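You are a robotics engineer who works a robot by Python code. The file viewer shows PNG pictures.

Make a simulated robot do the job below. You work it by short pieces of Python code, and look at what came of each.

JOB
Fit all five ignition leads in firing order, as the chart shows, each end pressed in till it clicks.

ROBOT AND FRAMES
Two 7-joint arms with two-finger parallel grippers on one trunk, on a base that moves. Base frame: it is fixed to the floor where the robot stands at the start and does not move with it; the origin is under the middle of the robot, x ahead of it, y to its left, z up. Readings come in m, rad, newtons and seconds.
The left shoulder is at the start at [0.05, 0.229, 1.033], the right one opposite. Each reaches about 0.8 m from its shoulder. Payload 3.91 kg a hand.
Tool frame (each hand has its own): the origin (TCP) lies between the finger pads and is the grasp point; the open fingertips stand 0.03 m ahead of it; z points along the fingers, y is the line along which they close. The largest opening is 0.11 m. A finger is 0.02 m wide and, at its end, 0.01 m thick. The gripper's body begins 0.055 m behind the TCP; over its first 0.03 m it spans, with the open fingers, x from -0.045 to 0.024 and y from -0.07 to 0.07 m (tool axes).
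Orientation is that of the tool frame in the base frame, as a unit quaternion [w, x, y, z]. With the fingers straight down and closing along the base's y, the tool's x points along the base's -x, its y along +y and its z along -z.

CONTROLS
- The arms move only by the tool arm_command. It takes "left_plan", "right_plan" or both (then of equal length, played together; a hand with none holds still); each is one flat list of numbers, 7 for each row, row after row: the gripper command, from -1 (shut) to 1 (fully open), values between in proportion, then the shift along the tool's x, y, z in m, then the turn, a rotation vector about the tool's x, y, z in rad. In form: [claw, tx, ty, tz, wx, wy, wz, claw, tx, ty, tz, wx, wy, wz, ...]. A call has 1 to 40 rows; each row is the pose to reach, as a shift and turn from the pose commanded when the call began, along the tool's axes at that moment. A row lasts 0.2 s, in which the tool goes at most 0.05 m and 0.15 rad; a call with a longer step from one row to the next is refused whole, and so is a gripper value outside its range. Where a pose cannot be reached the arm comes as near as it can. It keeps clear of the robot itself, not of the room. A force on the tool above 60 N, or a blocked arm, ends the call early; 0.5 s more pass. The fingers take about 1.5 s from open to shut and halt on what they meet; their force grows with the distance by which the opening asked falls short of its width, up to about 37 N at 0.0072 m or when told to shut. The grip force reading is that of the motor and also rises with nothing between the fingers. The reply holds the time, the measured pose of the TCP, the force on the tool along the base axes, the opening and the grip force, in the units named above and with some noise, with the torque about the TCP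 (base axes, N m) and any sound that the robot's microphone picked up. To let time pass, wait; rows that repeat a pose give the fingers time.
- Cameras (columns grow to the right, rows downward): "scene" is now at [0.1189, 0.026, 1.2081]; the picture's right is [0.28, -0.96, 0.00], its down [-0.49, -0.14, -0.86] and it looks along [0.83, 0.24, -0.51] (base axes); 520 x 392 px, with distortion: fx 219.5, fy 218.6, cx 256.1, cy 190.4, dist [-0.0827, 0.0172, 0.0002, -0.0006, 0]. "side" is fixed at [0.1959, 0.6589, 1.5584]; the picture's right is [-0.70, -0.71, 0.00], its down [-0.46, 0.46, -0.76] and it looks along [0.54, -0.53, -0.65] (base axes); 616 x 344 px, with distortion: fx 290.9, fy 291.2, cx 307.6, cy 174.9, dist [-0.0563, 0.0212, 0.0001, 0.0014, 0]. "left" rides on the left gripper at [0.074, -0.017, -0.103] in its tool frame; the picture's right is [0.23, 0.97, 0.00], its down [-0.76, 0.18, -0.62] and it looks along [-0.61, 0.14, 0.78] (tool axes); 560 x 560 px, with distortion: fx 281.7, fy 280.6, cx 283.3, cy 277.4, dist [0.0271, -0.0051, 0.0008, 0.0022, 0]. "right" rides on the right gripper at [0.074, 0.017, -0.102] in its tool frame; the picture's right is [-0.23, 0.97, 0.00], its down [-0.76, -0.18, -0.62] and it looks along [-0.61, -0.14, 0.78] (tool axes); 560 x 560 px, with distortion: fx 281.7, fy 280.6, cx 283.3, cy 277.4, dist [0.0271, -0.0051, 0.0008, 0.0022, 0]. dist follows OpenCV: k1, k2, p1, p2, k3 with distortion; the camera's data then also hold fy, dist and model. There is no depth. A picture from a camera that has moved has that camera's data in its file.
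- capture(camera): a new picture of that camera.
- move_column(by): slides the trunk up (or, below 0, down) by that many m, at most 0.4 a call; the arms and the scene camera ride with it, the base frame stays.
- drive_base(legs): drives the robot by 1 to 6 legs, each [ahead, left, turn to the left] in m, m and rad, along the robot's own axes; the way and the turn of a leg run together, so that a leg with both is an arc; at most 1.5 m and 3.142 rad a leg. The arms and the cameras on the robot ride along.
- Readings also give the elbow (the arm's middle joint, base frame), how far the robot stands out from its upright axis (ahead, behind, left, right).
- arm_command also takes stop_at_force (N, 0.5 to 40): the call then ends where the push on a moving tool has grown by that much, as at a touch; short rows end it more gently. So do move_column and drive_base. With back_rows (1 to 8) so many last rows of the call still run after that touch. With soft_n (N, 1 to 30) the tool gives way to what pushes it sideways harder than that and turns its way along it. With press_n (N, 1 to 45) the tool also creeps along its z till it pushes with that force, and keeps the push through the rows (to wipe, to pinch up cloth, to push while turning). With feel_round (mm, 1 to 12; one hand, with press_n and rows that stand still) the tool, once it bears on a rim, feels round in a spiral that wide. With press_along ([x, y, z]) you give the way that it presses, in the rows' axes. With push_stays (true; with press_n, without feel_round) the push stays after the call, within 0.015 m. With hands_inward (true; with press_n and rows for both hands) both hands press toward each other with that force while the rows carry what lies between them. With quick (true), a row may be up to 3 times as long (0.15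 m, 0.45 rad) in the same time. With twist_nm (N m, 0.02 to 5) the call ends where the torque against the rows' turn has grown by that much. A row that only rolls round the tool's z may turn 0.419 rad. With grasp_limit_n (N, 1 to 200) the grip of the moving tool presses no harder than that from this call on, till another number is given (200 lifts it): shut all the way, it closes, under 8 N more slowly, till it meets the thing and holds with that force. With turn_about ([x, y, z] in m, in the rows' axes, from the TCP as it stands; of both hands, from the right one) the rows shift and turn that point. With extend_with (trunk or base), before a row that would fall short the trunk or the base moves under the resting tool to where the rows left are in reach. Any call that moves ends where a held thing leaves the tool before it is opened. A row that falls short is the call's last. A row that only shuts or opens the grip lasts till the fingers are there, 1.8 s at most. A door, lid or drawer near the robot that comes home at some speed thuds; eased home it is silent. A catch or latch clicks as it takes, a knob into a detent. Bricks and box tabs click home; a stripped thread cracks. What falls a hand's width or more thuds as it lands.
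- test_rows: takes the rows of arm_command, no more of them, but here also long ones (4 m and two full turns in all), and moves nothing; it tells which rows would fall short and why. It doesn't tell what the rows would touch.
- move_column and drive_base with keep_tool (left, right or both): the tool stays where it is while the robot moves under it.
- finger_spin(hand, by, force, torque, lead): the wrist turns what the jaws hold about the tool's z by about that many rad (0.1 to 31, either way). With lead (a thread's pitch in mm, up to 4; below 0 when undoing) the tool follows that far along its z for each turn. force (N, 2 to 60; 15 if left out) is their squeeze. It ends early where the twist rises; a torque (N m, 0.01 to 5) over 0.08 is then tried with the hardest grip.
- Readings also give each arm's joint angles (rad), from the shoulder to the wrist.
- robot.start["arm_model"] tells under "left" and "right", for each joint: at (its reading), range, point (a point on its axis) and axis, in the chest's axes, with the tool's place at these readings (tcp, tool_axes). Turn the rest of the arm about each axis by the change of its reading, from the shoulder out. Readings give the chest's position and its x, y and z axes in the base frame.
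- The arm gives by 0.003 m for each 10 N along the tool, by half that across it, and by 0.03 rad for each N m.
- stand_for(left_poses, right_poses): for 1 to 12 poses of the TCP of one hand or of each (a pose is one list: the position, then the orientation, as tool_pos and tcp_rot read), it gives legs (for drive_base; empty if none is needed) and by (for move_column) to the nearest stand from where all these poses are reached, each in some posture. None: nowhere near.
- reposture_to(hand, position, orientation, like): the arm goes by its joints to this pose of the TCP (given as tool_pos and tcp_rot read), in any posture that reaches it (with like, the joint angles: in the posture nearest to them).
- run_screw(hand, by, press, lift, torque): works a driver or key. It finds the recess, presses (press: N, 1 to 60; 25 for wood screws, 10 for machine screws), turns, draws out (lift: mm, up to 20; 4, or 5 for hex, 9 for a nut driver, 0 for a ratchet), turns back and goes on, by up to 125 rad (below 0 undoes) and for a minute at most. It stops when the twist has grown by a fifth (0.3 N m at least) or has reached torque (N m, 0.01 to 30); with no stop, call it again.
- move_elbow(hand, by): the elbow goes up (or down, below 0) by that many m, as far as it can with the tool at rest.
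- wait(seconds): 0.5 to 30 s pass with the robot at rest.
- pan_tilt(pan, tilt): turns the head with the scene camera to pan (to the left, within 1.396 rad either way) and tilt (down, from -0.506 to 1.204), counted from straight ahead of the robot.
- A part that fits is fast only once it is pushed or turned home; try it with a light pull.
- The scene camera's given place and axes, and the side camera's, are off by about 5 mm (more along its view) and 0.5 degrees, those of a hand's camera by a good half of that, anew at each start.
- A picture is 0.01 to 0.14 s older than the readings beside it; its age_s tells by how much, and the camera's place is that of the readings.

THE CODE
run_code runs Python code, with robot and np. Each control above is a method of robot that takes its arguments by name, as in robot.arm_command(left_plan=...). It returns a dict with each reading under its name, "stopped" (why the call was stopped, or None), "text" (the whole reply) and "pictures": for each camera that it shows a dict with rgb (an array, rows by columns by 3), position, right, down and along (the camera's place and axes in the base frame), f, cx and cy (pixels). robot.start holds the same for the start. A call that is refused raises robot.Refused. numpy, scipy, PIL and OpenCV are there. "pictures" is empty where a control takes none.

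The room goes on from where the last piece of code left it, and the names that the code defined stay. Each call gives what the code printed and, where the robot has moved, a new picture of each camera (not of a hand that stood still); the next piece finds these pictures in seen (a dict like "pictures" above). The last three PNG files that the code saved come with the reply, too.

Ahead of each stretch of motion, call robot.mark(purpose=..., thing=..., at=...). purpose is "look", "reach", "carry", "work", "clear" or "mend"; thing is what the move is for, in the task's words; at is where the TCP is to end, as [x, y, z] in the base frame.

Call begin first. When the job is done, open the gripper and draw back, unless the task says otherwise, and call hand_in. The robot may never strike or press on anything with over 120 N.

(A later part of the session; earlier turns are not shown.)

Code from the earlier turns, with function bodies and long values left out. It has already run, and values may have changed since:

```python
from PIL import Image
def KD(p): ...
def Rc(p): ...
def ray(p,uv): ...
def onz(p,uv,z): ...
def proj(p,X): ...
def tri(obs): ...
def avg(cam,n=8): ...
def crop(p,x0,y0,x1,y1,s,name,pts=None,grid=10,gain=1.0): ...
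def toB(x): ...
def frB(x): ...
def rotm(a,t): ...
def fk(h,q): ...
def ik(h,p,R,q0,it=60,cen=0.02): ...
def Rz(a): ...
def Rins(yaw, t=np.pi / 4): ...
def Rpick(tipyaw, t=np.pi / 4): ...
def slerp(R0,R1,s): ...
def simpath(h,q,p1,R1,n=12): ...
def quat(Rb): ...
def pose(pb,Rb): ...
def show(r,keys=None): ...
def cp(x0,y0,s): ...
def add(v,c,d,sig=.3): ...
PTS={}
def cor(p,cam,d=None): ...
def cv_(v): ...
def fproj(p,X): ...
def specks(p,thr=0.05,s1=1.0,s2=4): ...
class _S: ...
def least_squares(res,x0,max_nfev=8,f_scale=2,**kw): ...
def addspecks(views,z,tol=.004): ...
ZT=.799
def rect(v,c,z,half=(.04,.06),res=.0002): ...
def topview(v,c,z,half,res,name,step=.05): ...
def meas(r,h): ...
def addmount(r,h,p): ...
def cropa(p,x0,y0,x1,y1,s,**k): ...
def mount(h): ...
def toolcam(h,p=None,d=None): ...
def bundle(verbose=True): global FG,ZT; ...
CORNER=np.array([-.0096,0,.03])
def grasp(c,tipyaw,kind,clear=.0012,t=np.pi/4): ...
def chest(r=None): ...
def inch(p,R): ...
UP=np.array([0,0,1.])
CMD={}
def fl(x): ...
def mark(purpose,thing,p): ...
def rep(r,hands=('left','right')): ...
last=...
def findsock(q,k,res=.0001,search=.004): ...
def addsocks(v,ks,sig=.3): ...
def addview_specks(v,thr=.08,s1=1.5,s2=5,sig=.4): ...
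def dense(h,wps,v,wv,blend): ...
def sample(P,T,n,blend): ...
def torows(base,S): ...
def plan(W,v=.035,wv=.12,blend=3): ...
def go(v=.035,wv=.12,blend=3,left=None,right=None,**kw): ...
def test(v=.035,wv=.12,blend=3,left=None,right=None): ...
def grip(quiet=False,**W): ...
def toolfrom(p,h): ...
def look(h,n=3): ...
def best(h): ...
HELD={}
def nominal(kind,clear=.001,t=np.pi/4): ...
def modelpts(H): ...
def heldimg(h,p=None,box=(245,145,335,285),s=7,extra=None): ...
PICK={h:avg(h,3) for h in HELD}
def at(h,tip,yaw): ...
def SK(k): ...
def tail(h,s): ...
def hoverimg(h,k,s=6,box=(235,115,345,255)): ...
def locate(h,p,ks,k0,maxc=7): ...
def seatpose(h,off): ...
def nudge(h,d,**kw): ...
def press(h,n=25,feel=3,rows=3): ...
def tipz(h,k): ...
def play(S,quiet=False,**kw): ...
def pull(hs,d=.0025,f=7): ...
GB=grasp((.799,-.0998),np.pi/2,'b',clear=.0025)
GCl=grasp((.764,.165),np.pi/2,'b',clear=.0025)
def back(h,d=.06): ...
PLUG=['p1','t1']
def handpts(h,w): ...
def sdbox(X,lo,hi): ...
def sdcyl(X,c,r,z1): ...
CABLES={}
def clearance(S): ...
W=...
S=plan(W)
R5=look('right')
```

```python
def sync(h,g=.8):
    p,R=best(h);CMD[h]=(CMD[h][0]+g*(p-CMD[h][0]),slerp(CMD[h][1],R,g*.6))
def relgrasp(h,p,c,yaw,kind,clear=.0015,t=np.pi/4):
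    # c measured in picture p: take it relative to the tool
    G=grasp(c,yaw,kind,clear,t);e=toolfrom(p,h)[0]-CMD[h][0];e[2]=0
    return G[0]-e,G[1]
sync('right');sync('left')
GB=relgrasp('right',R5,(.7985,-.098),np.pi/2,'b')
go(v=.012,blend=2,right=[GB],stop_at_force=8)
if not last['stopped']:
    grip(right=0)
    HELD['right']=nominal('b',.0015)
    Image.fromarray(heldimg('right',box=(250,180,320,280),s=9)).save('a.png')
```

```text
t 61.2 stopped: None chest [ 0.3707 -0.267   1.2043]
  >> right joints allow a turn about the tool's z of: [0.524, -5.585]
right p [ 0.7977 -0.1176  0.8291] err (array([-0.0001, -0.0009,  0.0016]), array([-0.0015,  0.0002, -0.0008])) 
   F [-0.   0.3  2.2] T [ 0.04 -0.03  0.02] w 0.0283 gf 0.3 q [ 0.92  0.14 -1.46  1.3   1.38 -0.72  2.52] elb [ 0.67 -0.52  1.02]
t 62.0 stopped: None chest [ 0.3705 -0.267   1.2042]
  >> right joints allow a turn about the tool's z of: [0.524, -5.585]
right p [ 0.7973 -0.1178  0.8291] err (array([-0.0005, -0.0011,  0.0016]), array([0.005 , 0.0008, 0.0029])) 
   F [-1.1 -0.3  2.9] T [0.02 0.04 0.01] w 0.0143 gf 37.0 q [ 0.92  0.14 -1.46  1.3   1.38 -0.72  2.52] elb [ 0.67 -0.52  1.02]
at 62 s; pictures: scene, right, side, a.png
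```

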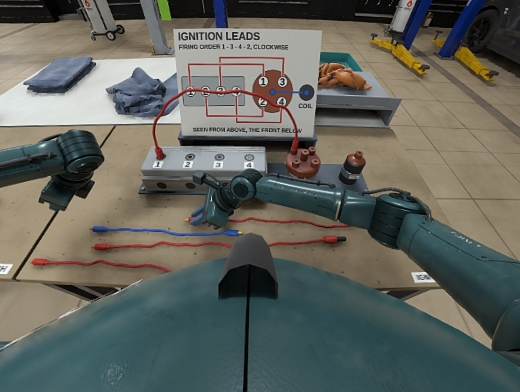

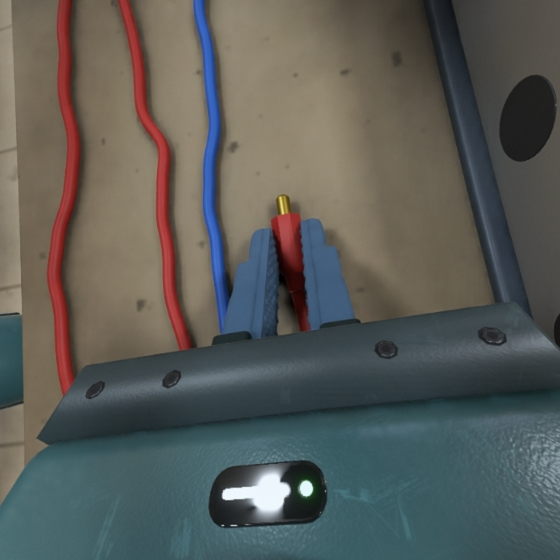

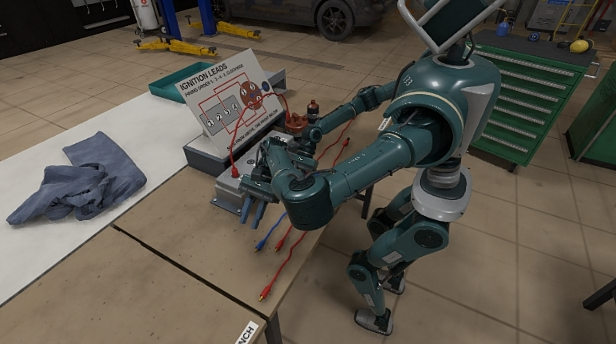

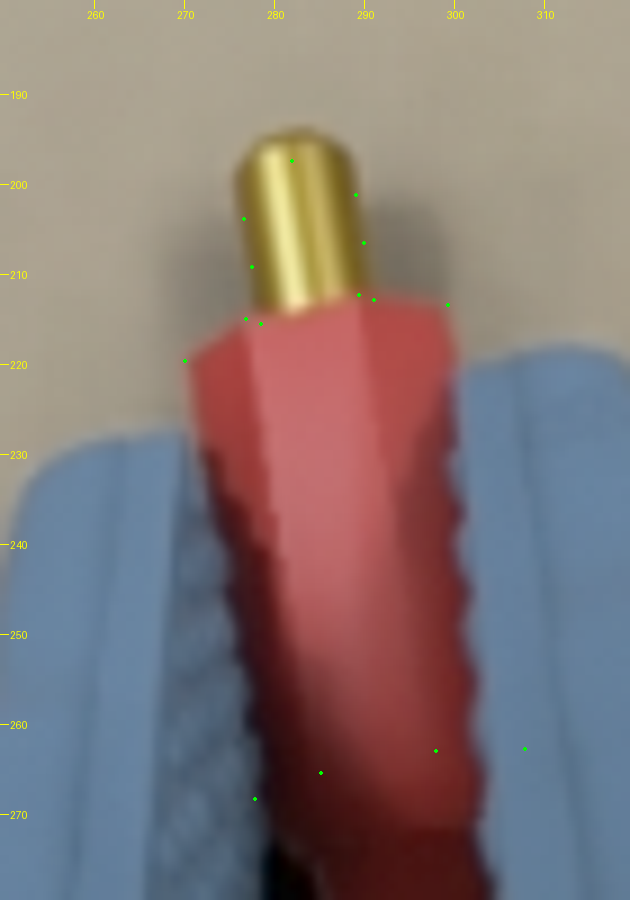

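```python
HELD['right']=nominal('b',.0003)
ZT+=.0018
for k in PTS:PTS[k]=PTS[k]+.0018*UP
r2=at('right',SK('t3')+.005*UP,.25)
W=dict(right=[(GB[0]+[0,-.01,.06],None),(np.array([.85,-.33,1.02]),slerp(GB[1],r2[1],.55)),(r2[0]+.05*UP,r2[1]),r2])
S=plan(W,v=.03);clearance(S);test(**W)
clearance({'right':[(r2[0]-.0172*UP,r2[1],.016)]})
```

```text
right 26 {'table': (0.0043, 0, (-0.01, 0.008, 0.03)), 'tc': (0.0133, 25, (0.01, 0.018, 0.03))}
rows 25 every row is in reach
right 1 {'t3': (0.0039, 0, (0.01, 0.008, 0.03)), 'tc': (0.0052, 0, (0.01, 0.018, 0.015))}
at 62 s; pictures: scene, side
```

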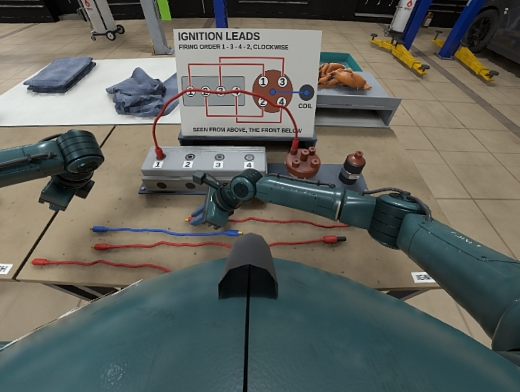

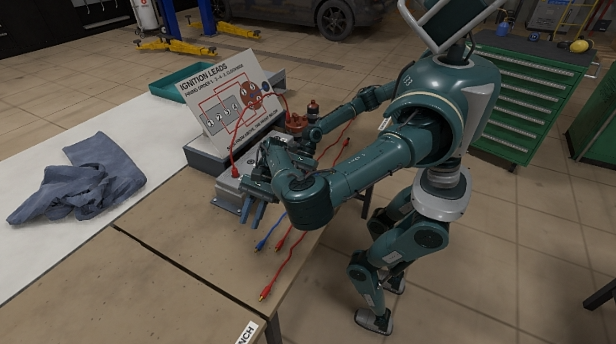

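```python
r2=at('right',SK('t3')+.005*UP,.33)
W=dict(right=[(GB[0]+[0,-.01,.06],None),(np.array([.86,-.29,1.03]),slerp(GB[1],r2[1],.6)),(r2[0]+[-.02,0,.07],r2[1]),(r2[0]+.025*UP,r2[1]),r2])
A1=np.array([[.962,.012,.95],[.962,0,1.02],[.965,-.05,1.075],[.97,-.12,1.09],[.975,-.2,1.09],[.98,-.29,1.08],[.985,-.355,1.04],[.986,-.383,.99],[.986,-.387,.95]])
def densify(A,n=8): return np.vstack([a+(b-a)*np.linspace(0,1,n)[:,None] for a,b in zip(A,A[1:])])
CABLES['1']=densify(A1)
S2=avg('scene',3);D2=avg('side',3)
Image.fromarray(np.hstack([cropa(S2,130,60,330,200,4,pts=fproj(cor(S2,'scene'),frB(CABLES['1']))),cropa(D2,200,60,340,200,4,pts=fproj(cor(D2,'side'),frB(CABLES['1'])))])).save('b.png')
S=plan(W,v=.03);clearance(S)
print(min(np.linalg.norm(CABLES['1']-tail('right',s),axis=1).min() for s in S['right']))
```

```text
right 27 {'table': (0.0044, 0, (-0.01, 0.008, 0.03)), 'tc': (0.0129, 26, (0.01, 0.018, 0.03))}
0.05555300706456777
at 62 s; pictures: b.png
```

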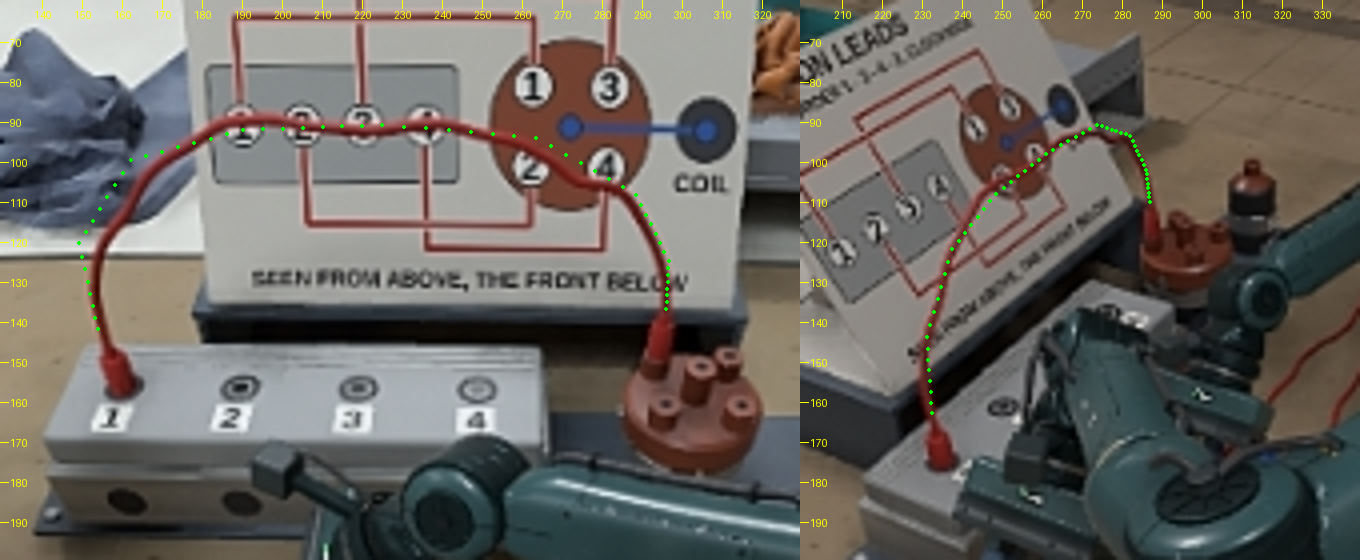

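```python
mark('carry','lead 3 pin to cap tower 3',r2[0])
play(S)
HR,a=hoverimg('right','t3',s=8,box=(245,160,325,260))
oR=locate('right',HR,['t2','t3','t4','tc'],'t3',maxc=12)
Image.fromarray(np.hstack([a,cropa(HR,245,160,325,260,8,gain=1.8)])).save('a.png')
```

```text
t 67.9 stopped: None chest [ 0.3709 -0.2669  1.2038]
  >> right joints allow a turn about the tool's z of: [3.665, -4.712]
right p [ 0.9646 -0.4485  0.9613] err (array([-0.0013, -0.0008,  0.0013]), array([-0.0024,  0.0012, -0.0019])) 
   F [ 0.4 -0.  -0.2] T [0.03 0.03 0.04] w 0.0143 gf 37.2 q [ 1.43  0.82 -1.72  1.71  0.82 -0.74  0.92] elb [ 0.64 -0.71  1.17]
right cam-derived err [ 0.0002 -0.0016 -0.0005] [-0.003   0.0022 -0.0029]
   t2 [0.     0.0001] 3.4
   t3 [-0.0001 -0.    ] 5.2
   t4 [0. 0.] 5.5
   tc [-0.0001 -0.0001] 6.8
right tool-CMD [-0.0002 -0.0012 -0.    ] tip-socket [-0.0003 -0.0014  0.0049] axis [-0.0019 -0.0031 -1.    ]
at 68 s; pictures: scene, right, side, a.png
```

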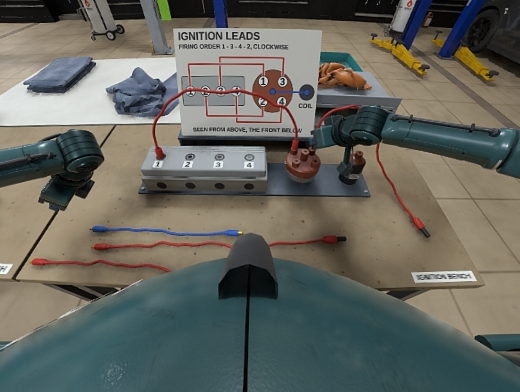

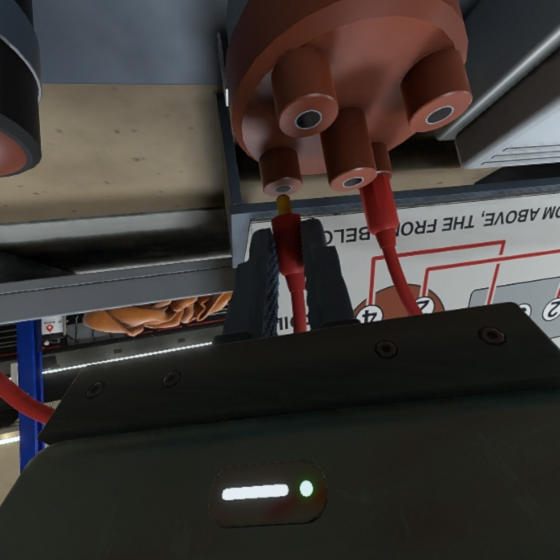

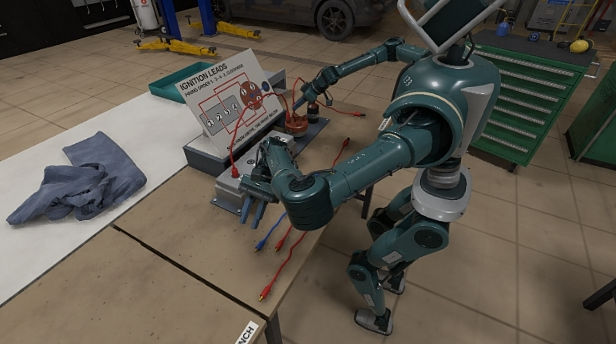

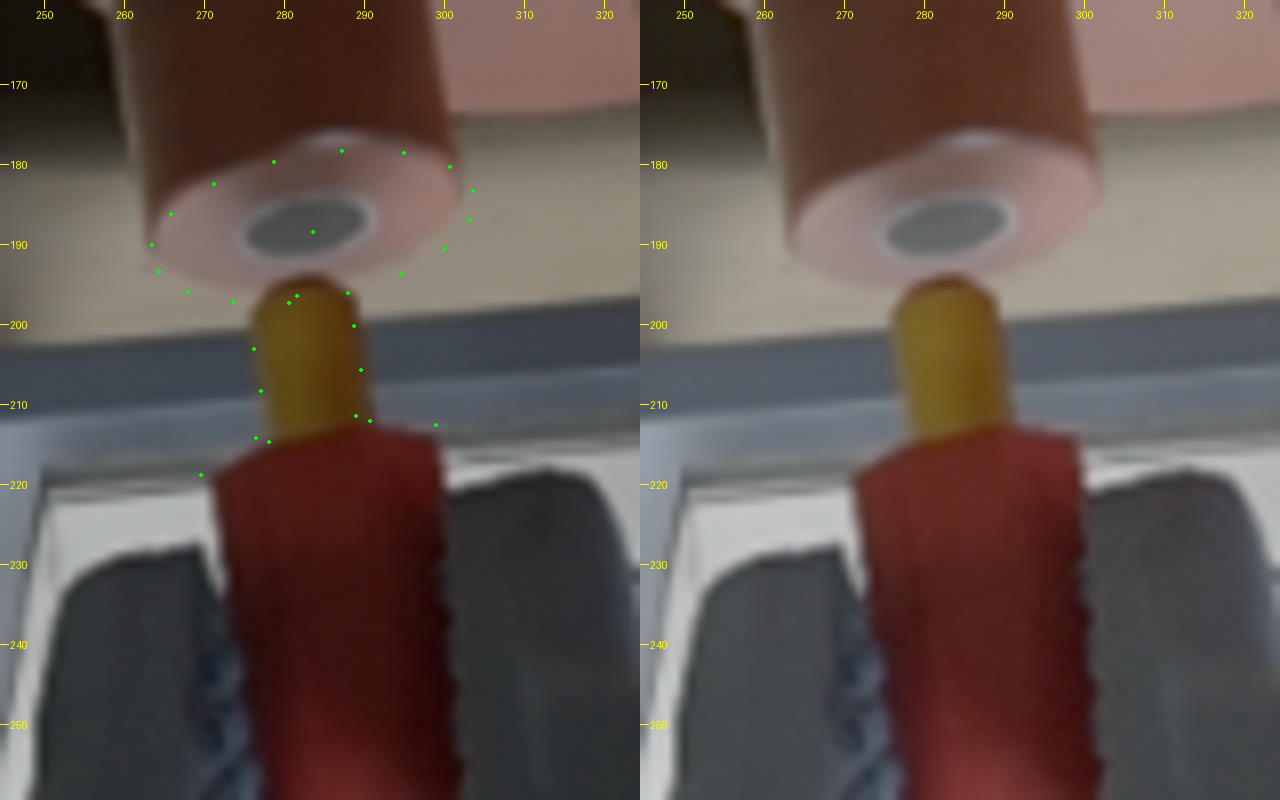

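```python
mark('work','lead 3 pin into cap tower 3',seatpose('right',oR))
nudge('right',[.0003,.0008,-.002],quiet=True)
press('right',22);tipz('right','t3')
snapped='snap' in last['text'] or 'click' in last['text']
if snapped:
    mark('work','light pull on lead 3 at tower 3',CMD['right'][0]+.004*UP)
    pull(['right'],d=.004,f=10)
HR,a=hoverimg('right','t3',s=8,box=(245,170,325,260));Image.fromarray(np.hstack([a,cropa(HR,245,170,325,260,8,gain=1.8)])).save('a.png')
S2=avg('scene',5);D2=avg('side',5)
Image.fromarray(np.hstack([cropa(S2,390,190,450,250,12),cropa(D2,320,85,380,145,12)])).save('b.png')
```

```text
t 72.8 stopped: stopped in row 3 (right hand): it sank and bears again, or is held from two sides; the commanded pose is now the measured one chest [ 0.3705 -0.2663  1.2028]
  >> right joints allow a turn about the tool's z of: [3.491, -4.887]
  >> the right tool went since the first touch: [-0.0021, -0.0011, -0.0124]
  >> heard: snap
  >> stopped in row 3 (right hand): it sank and bears again, or is held from two sides; the commanded pose is now the measured one
right p [ 0.9634 -0.4478  0.9426] err (array([-0.0029, -0.0009, -0.0154]), array([-0.002 , -0.0285, -0.0023])) 
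   F [-1.5 -0.9  2. ] T [ 0.01  0.12 -0.01] w 0.0143 gf 37.3 q [ 1.36  0.82 -1.7   1.7   0.72 -0.71  0.96] elb [ 0.64 -0.71  1.15]
tip - socket [-0.0002  0.0004 -0.0121]
t 73.8 stopped: None chest [ 0.372  -0.2647  1.2025]
  >> right joints allow a turn about the tool's z of: [3.665, -4.887]
right p [ 0.9637 -0.4478  0.9427] err (array([-0.0009, -0.0006, -0.0037]), array([0.0004, 0.0069, 0.0027])) 
   F [-2.2  1.  -5.8] T [0.02 0.21 0.06] w 0.0143 gf 37.0 q [ 1.37  0.82 -1.7   1.7   0.73 -0.71  0.96] elb [ 0.64 -0.71  1.15]
right cam-derived err [ 0.0012 -0.0008 -0.0041] [0.0019 0.007  0.0014]
at 74 s; pictures: scene, right, side, a.png, b.png
```

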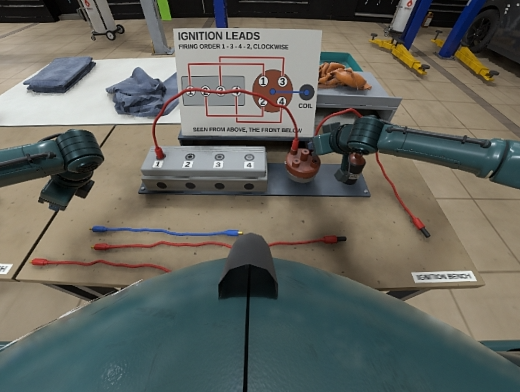

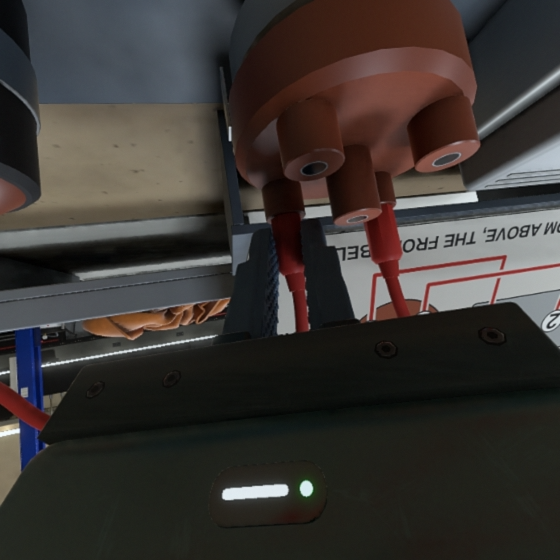

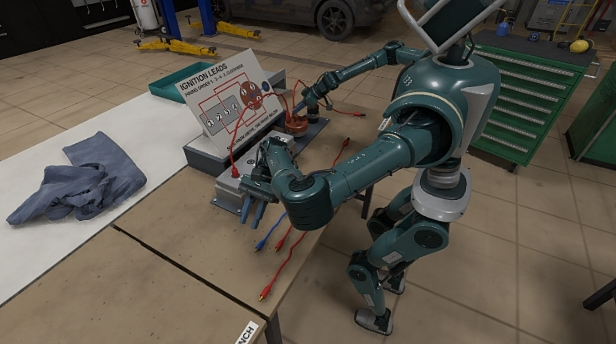

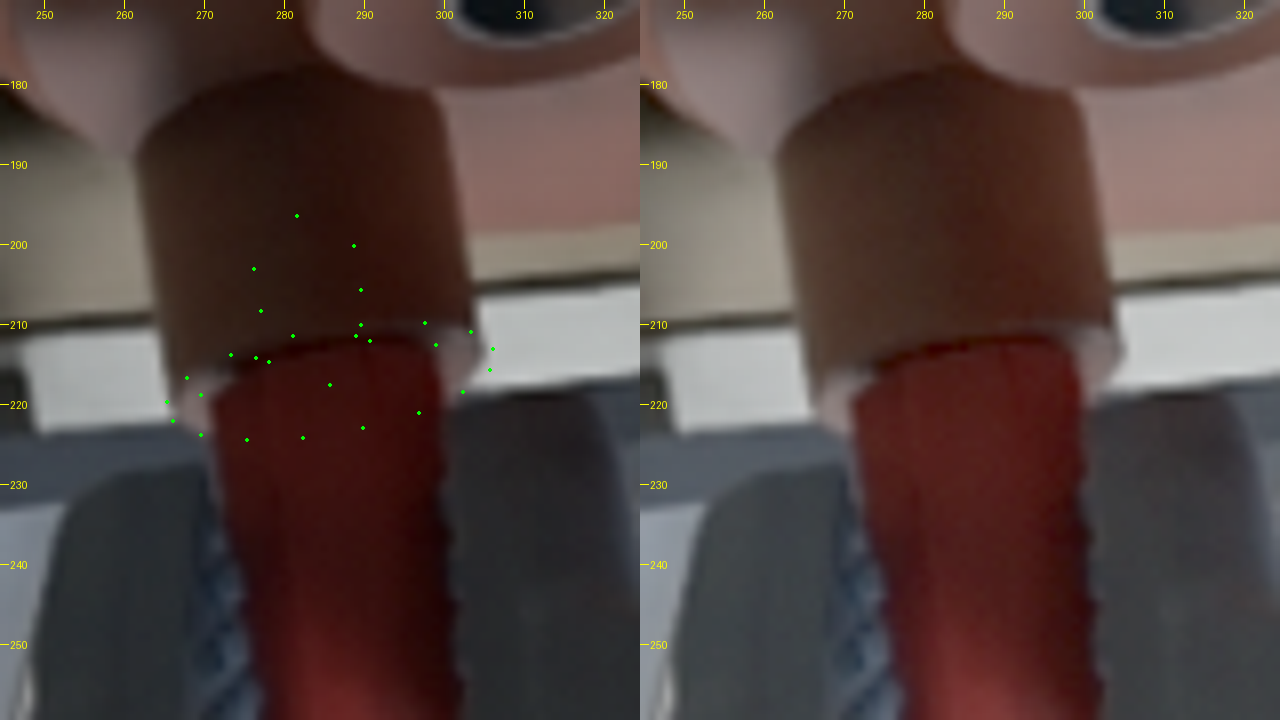

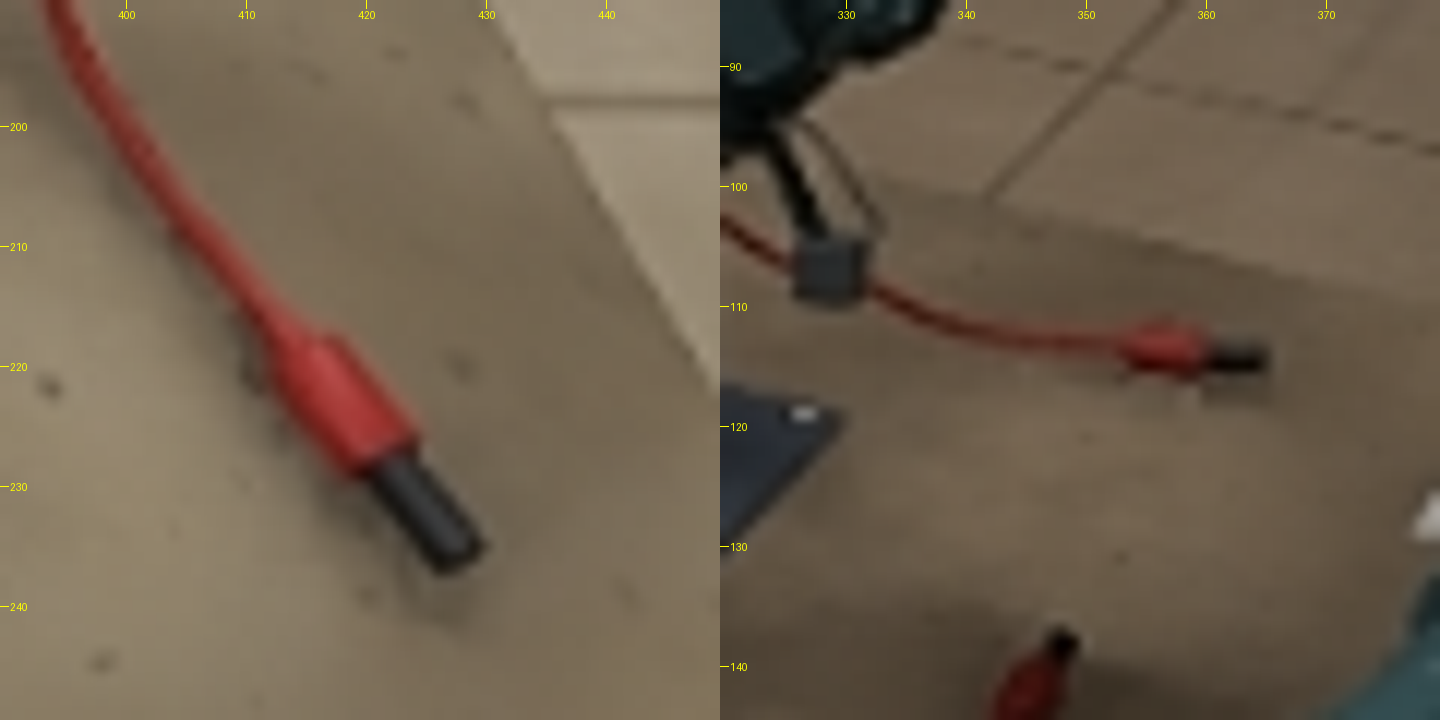

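```python
PLUG.append('t3')
qs=cor(S2,'scene');qd=cor(D2,'side')
ZC=ZT-.0018  # bench height as the fixed cameras see it
tp=toB(onz(qs,(427.8,235.6),ZC+.01));sh=toB(onz(qs,(421.3,227.2),ZC+.01));tl=toB(onz(qs,(414.7,218.8),ZC+.01))
print(tp,sh,tl,toB(tri([(qs,(427.8,235.6)),(qd,(364.9,114.4))])[0]),toB(tri([(qs,(421.3,227.2)),(qd,(359.6,113.9))])[0]))
yaw=np.arctan2(*(tp-tl)[1::-1]);c=(sh+tl)/2;print(yaw,c)
def ikto(h,G,q=None):
    q=np.array(last[h+'_joint angles']) if q is None else q
    q,ep,er,pts,w=simpath(h,q,*inch(*G[:2]));print(h,q.round(2),round(ep,4),round(er,3),'elb',(chest()[1]@pts[3]+chest()[0]).round(2),round(w,3));return q
for t in (45,35,30,25,20,10):
    G=grasp(c,yaw,'k',0.0003,np.radians(t));print(t,end=' ');q=ikto('right',G);print('  up',end=' ');q=ikto('right',(G[0]+.06*UP,G[1]),q)
    HELD['x']=nominal('k',.0003,np.radians(t));R=Rins(.35,np.radians(90-t));print('  ins',end=' ');ikto('right',(SK('p3')-R@HELD['x']['tip'],R),q)
Image.fromarray(np.hstack([cropa(S2,290,85,450,245,4.5),cropa(D2,270,55,380,165,720/110)])).save('b.png')
```

```text
[ 0.7433 -0.7542  0.808 ] [ 0.7701 -0.7471  0.808 ] [ 0.7982 -0.7394  0.808 ] [ 0.7408 -0.7498  0.8127] [ 0.7675 -0.7433  0.812 ]
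-2.8781349314055085 [ 0.7841 -0.7432  0.808 ]
45 right [ 1.16  0.61 -1.69  0.51  1.45 -1.84 -0.34] 0.0001 0.0 elb [ 0.67 -0.65  1.09] 0.0
  up right [ 1.35  0.75 -1.86  0.79  1.59 -1.91 -0.23] 0.0001 0.0 elb [ 0.66 -0.69  1.14] 0.0
  ins right [ 1.21  0.08 -1.45  1.39  0.53 -1.15  1.07] 0.0 0.0 elb [ 0.71 -0.5   1.1 ] 0.0
35 right [ 1.19  0.82 -1.67  0.88  1.49 -1.72 -0.19] 0.0 0.0 elb [ 0.63 -0.71  1.12] 0.0
  up right [ 1.37  0.91 -1.78  1.04  1.57 -1.79 -0.13] 0.0 0.0 elb [ 0.62 -0.73  1.16] 0.0
  ins right [ 1.07  0.11 -1.39  1.46  0.23 -1.1   1.13] 0.0 0.0 elb [ 0.7  -0.51  1.06] 0.0
30 right [ 1.18  0.91 -1.62  1.01  1.48 -1.65 -0.14] 0.0 0.0 elb [ 0.61 -0.73  1.12] 0.0
  up right [ 1.35  0.99 -1.72  1.15  1.55 -1.74 -0.1 ] 0.0 0.0 elb [ 0.6  -0.74  1.16] 0.0
  ins right [ 0.99  0.12 -1.35  1.48  0.07 -1.07  1.15] 0.0 0.0 elb [ 0.68 -0.51  1.04] 0.0
25 right [ 1.14  0.98 -1.55  1.12  1.45 -1.59 -0.11] 0.0 0.0 elb [ 0.59 -0.74  1.12] 0.0
  up right [ 1.32  1.06 -1.65  1.24  1.52 -1.68 -0.07] 0.0 0.0 elb [ 0.59 -0.75  1.16] 0.0
  ins right [ 0.92  0.12 -1.32  1.49 -0.09 -1.02  1.17] 0.0 0.0 elb [ 0.67 -0.51  1.02] 0.0
20 right [ 1.09  1.05 -1.48  1.21  1.43 -1.53 -0.08] 0.0 0.0 elb [ 0.57 -0.75  1.13] 0.0
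  up right [ 1.27  1.13 -1.57  1.33  1.49 -1.62 -0.05] 0.0 0.0 elb [ 0.57 -0.77  1.16] 0.0
  ins right [ 0.84  0.12 -1.28  1.48 -0.24 -0.96  1.2 ] 0.0 0.0 elb [ 0.66 -0.51  1.  ] 0.0
10 right [ 0.96  1.18 -1.33  1.38  1.39 -1.38 -0.06] 0.0 0.0 elb [ 0.54 -0.77  1.13] 0.0
  up right [ 1.11  1.25 -1.37  1.48  1.44 -1.5  -0.03] 0.0 0.0 elb [ 0.53 -0.78  1.15] 0.0
  ins right [ 0.7   0.09 -1.2   1.44 -0.59 -0.82  1.31] 0.0 0.0 elb [ 0.63 -0.5   0.97] 0.0
at 74 s; pictures: b.png
```

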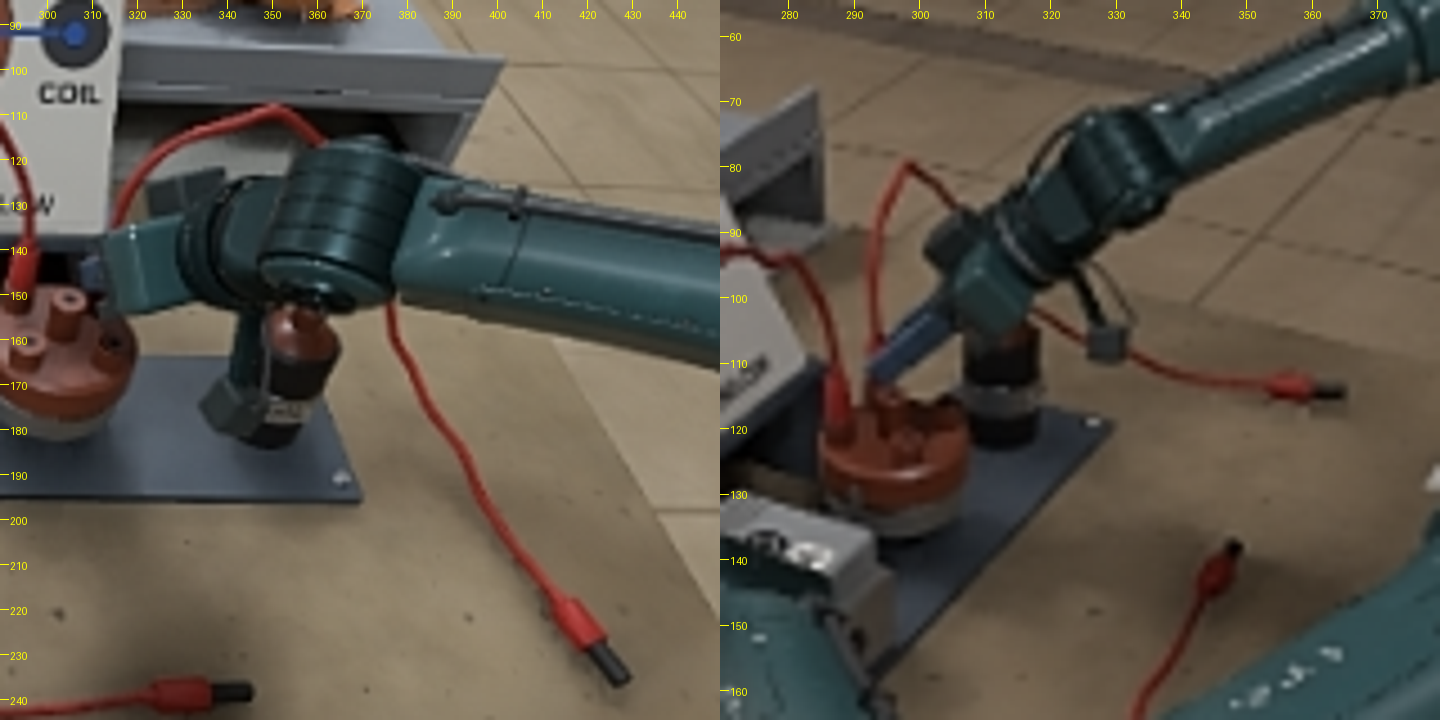

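```python
T35=np.radians(35)
GK=grasp(c,yaw,'k',0.0003,T35)
CABLES['3']=densify(np.array([[.985,-.441,.96],[.99,-.46,1.0],[1.0,-.55,1.02],[1.0,-.62,.96],[.97,-.68,.87],[.9,-.71,.82]]))
mark('clear','lead 3 at tower 3',back('right')[0])
grip(right=.024,quiet=True)
W=dict(right=[back('right',.07),(np.array([.84,-.6,1.0]),slerp(CMD['right'][1],GK[1],.4),.034),(GK[0]+.09*UP,GK[1]),(GK[0]+.035*UP,GK[1])])
S=plan(W);clearance(S);test(**W)
```

```text
right 19 {'t3': (0.0124, 0, (0.01, -0.012, 0.03)), 'tc': (0.0027, 0, (0.01, 0.022, 0.03)), 'boott3': (0.0025, 0, (-0.01, -0.012, 0.025)), 'cab3': (0.0152, 0, (-0.01, -0.012, 0.01))}
rows 19 every row is in reach
at 75 s; pictures: scene, right, side
```

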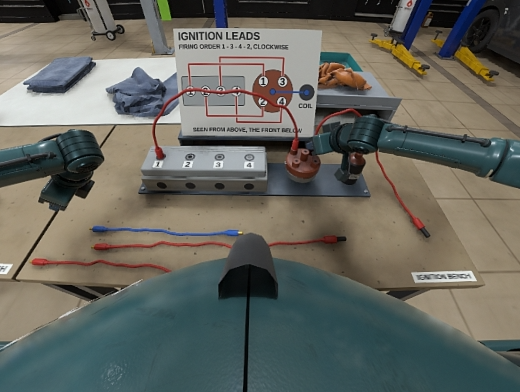

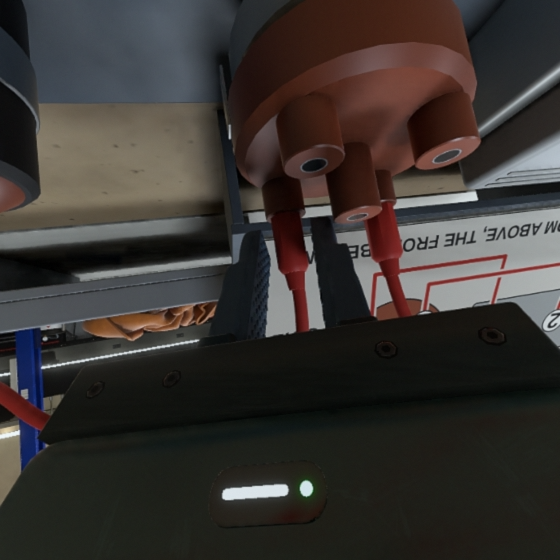

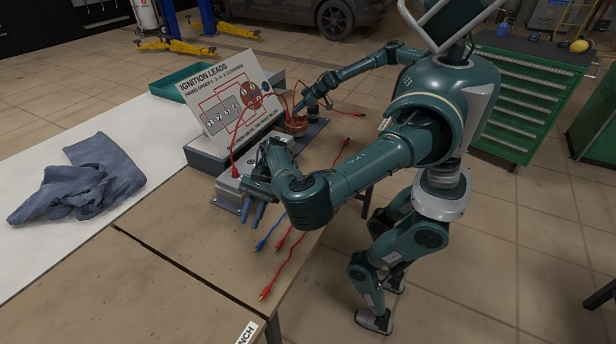

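```python
mark('reach','plug boot of lead 3',GK[0])
play(S);sync('right')
R5=look('right');topview(cor(R5,'right'),(.78,-.745),ZT+.010,(.06,.05),.00014,'a.png',.01);
```

```text
t 79.3 stopped: None chest [ 0.3704 -0.2653  1.204 ]
  >> right joints allow a turn about the tool's z of: [3.142, -2.793]
right p [ 0.7971 -0.7408  0.8654] err (array([ 0.0011, -0.0008,  0.0002]), array([-0.0041, -0.0034, -0.0017])) 
   F [-0.1  0.4 -0.4] T [ 0.02 -0.01 -0.04] w 0.0346 gf 0.0 q [ 1.38  0.85 -1.94  0.97  1.67 -1.69 -0.15] elb [ 0.63 -0.72  1.15]
right cam-derived err [ 0.0007  0.0003 -0.0015] [-0.0005 -0.0016 -0.002 ]
at 79 s; pictures: scene, right, side, a.png
```

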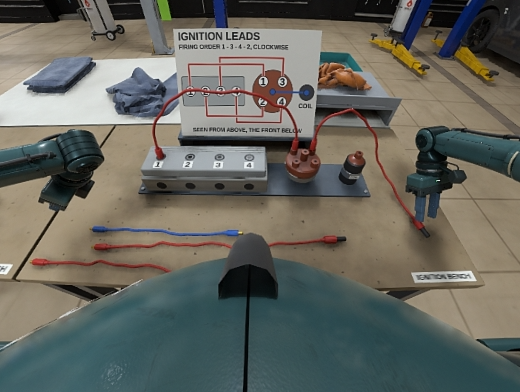

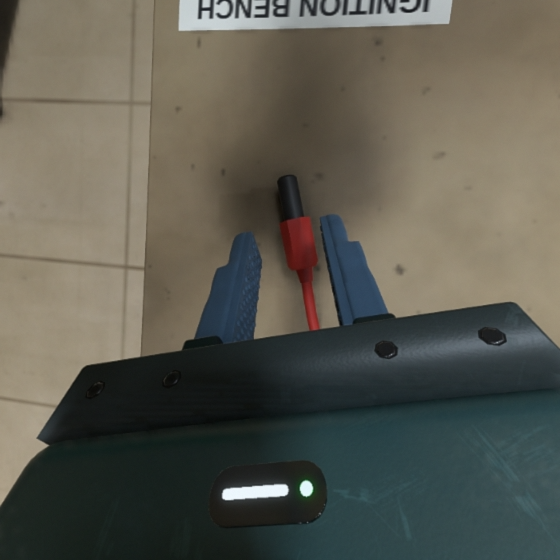

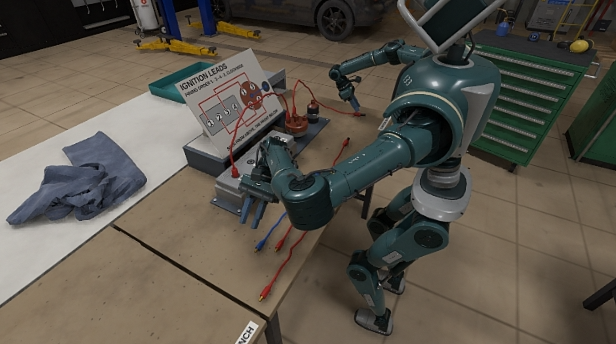

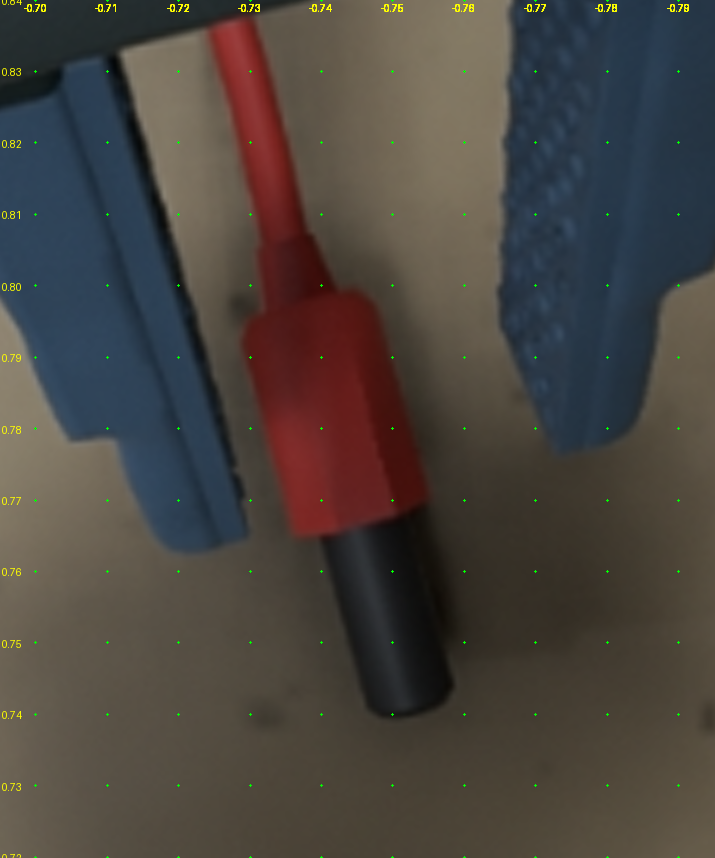

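```python
GK=relgrasp('right',R5,(.784,-.7417),-2.896,'k',.0003,T35)
go(v=.012,blend=2,right=[GK],stop_at_force=8)
if not last['stopped']:
    grip(right=0)
    p,R=best('right');cl=(p+R@CORNER)[2]-ZT;print('corner clearance',cl)
    HELD['right']=nominal('k',max(cl,.0003),T35)
    PICK['right']=avg('right',3)
    Image.fromarray(heldimg('right',PICK['right'],box=(245,140,325,290),s=7)).save('a.png')
```

```text
t 81.2 stopped: None chest [ 0.3701 -0.265   1.204 ]
  >> right joints allow a turn about the tool's z of: [3.142, -2.793]
right p [ 0.7936 -0.7381  0.8308] err (array([-0.0017,  0.0009,  0.0006]), array([-0.0012,  0.0036,  0.0041])) 
   F [-0.9 -0.6  4.1] T [-0.02  0.07 -0.02] w 0.0346 gf 0.1 q [ 1.3   0.79 -1.92  0.86  1.67 -1.64 -0.18] elb [ 0.64 -0.7   1.14]
t 81.8 stopped: None chest [ 0.3704 -0.2652  1.2039]
  >> right joints allow a turn about the tool's z of: [3.142, -2.793]
right p [ 0.7944 -0.7407  0.8302] err (array([-0.0008, -0.0018,  0.    ]), array([-0.0046, -0.002 ,  0.0076])) 
   F [ 1.5 -3.8  4.7] T [-0.06 -0.    0.03] w 0.018 gf 37.3 q [ 1.3   0.8  -1.92  0.86  1.67 -1.63 -0.18] elb [ 0.64 -0.7   1.13]
corner clearance 0.0002745159347669057
at 82 s; pictures: scene, right, side, a.png
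```

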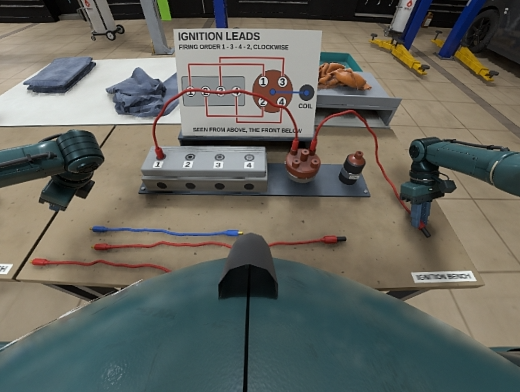

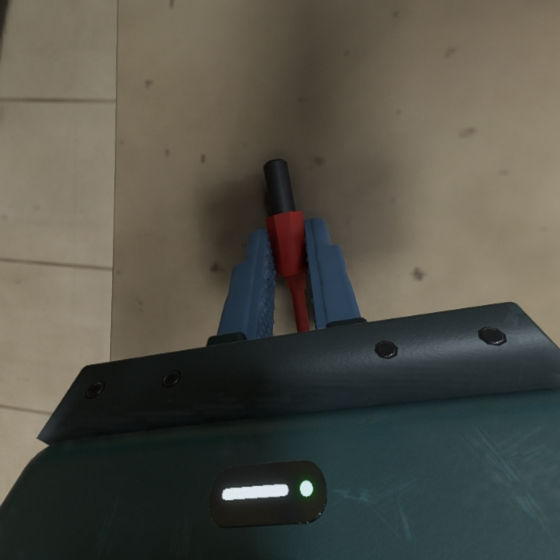

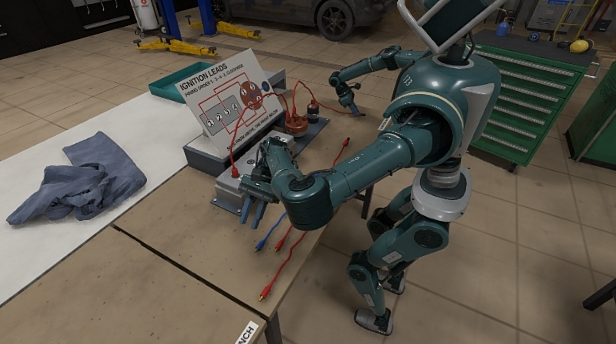

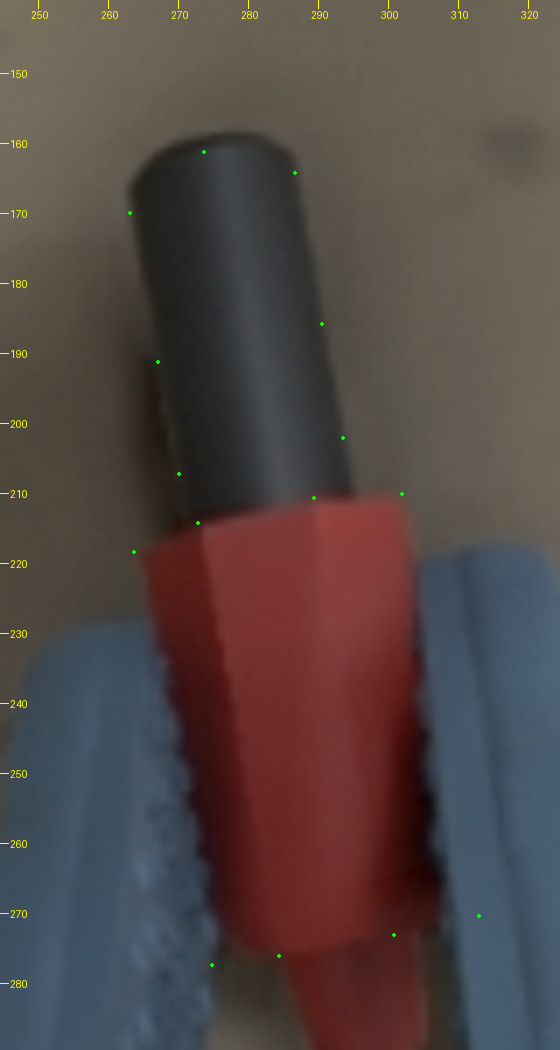

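```python
r2=at('right',SK('p3')+.005*UP,.3)
W=dict(right=[(GK[0]+[0,.005,.09],None),(np.array([.80,-.65,1.03]),slerp(GK[1],r2[1],.25)),(np.array([.79,-.44,1.05]),slerp(GK[1],r2[1],.6)),(np.array([.85,-.22,1.04]),slerp(GK[1],r2[1],.95)),(r2[0]+[-.005,0,.025],r2[1]),r2])
S=plan(W,v=.03);clearance(S);test(**W)
q=None
for s in S['right'][::4]:q=ikto('right',s,q)
```

```text
right 30 {'table': (0.005, 0, (-0.01, -0.008, 0.03))}
rows 27 every row is in reach
right [ 1.2   0.82 -1.68  0.88  1.51 -1.72 -0.17] 0.0 0.0 elb [ 0.63 -0.71  1.12] 0.0
right [ 1.49  0.97 -1.82  1.2   1.63 -1.81 -0.03] 0.0 0.0 elb [ 0.61 -0.74  1.18] 0.0
right [ 1.69  1.13 -1.73  1.64  1.68 -1.74  0.25] 0.0 0.0 elb [ 0.57 -0.77  1.22] 0.0
right [ 1.65  1.11 -1.57  2.    1.59 -1.54  0.63] 0.0 0.0 elb [ 0.58 -0.76  1.22] 0.0
right [ 1.62  0.89 -1.55  2.2   1.3  -1.39  1.05] 0.0 0.0 elb [ 0.63 -0.72  1.21] 0.0
right [ 1.54  0.54 -1.58  2.12  0.88 -1.38  1.36] 0.0 0.0 elb [ 0.7  -0.64  1.2 ] 0.0
right [ 1.31  0.24 -1.51  1.83  0.45 -1.38  1.34] 0.0 0.0 elb [ 0.72 -0.55  1.13] 0.0
right [ 1.05  0.08 -1.35  1.46  0.2  -1.17  1.13] 0.0 0.0 elb [ 0.69 -0.5   1.05] 0.0
at 82 s; pictures: scene, side
```

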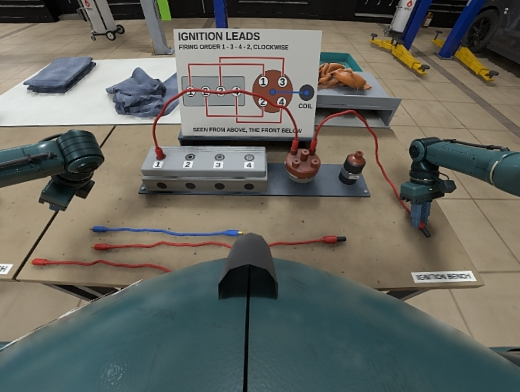

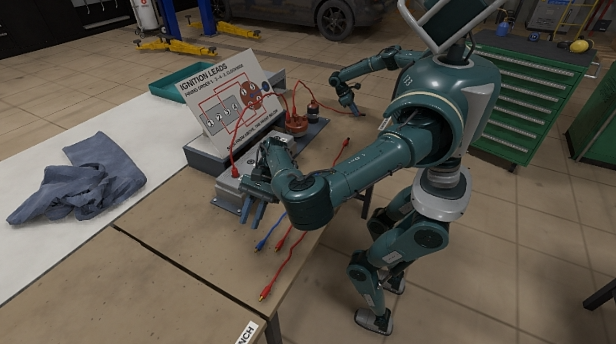

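```python
mark('carry','lead 3 plug boot to plug 3',r2[0])
play(S)
HR,a=hoverimg('right','p3',s=7,box=(230,125,320,245))
oR=locate('right',HR,['p2','p4','p3'],'p3',maxc=12)
Image.fromarray(np.hstack([a,cropa(HR,230,125,320,245,7,gain=1.8)])).save('a.png')
```

```text
t 88.5 stopped: None chest [ 0.3704 -0.2653  1.2037]
  >> right joints allow a turn about the tool's z of: [2.618, -5.236]
right p [ 0.9395 -0.1704  0.9594] err (array([-0.0015,  0.    ,  0.0004]), array([ 0.0028, -0.0001,  0.0007])) 
   F [-0.2  0.1  0.4] T [0.03 0.02 0.  ] w 0.018 gf 36.9 q [ 1.43  0.07 -1.83  1.46  0.44 -1.04  1.56] elb [ 0.73 -0.5   1.15]
right cam-derived err [ 0.     -0.0008 -0.0001] [ 0.0006  0.0017 -0.0002]
   p2 [-0.0001 -0.0002] 7.4
   p4 [0.0002 0.    ] 6.2
   p3 [0.0001 0.0001] 9.7
right tool-CMD [-0.0025  0.0004  0.0008] tip-socket [-0.0026  0.0005  0.0058] axis [-0.0017  0.0012 -1.    ]
at 88 s; pictures: scene, right, side, a.png
```

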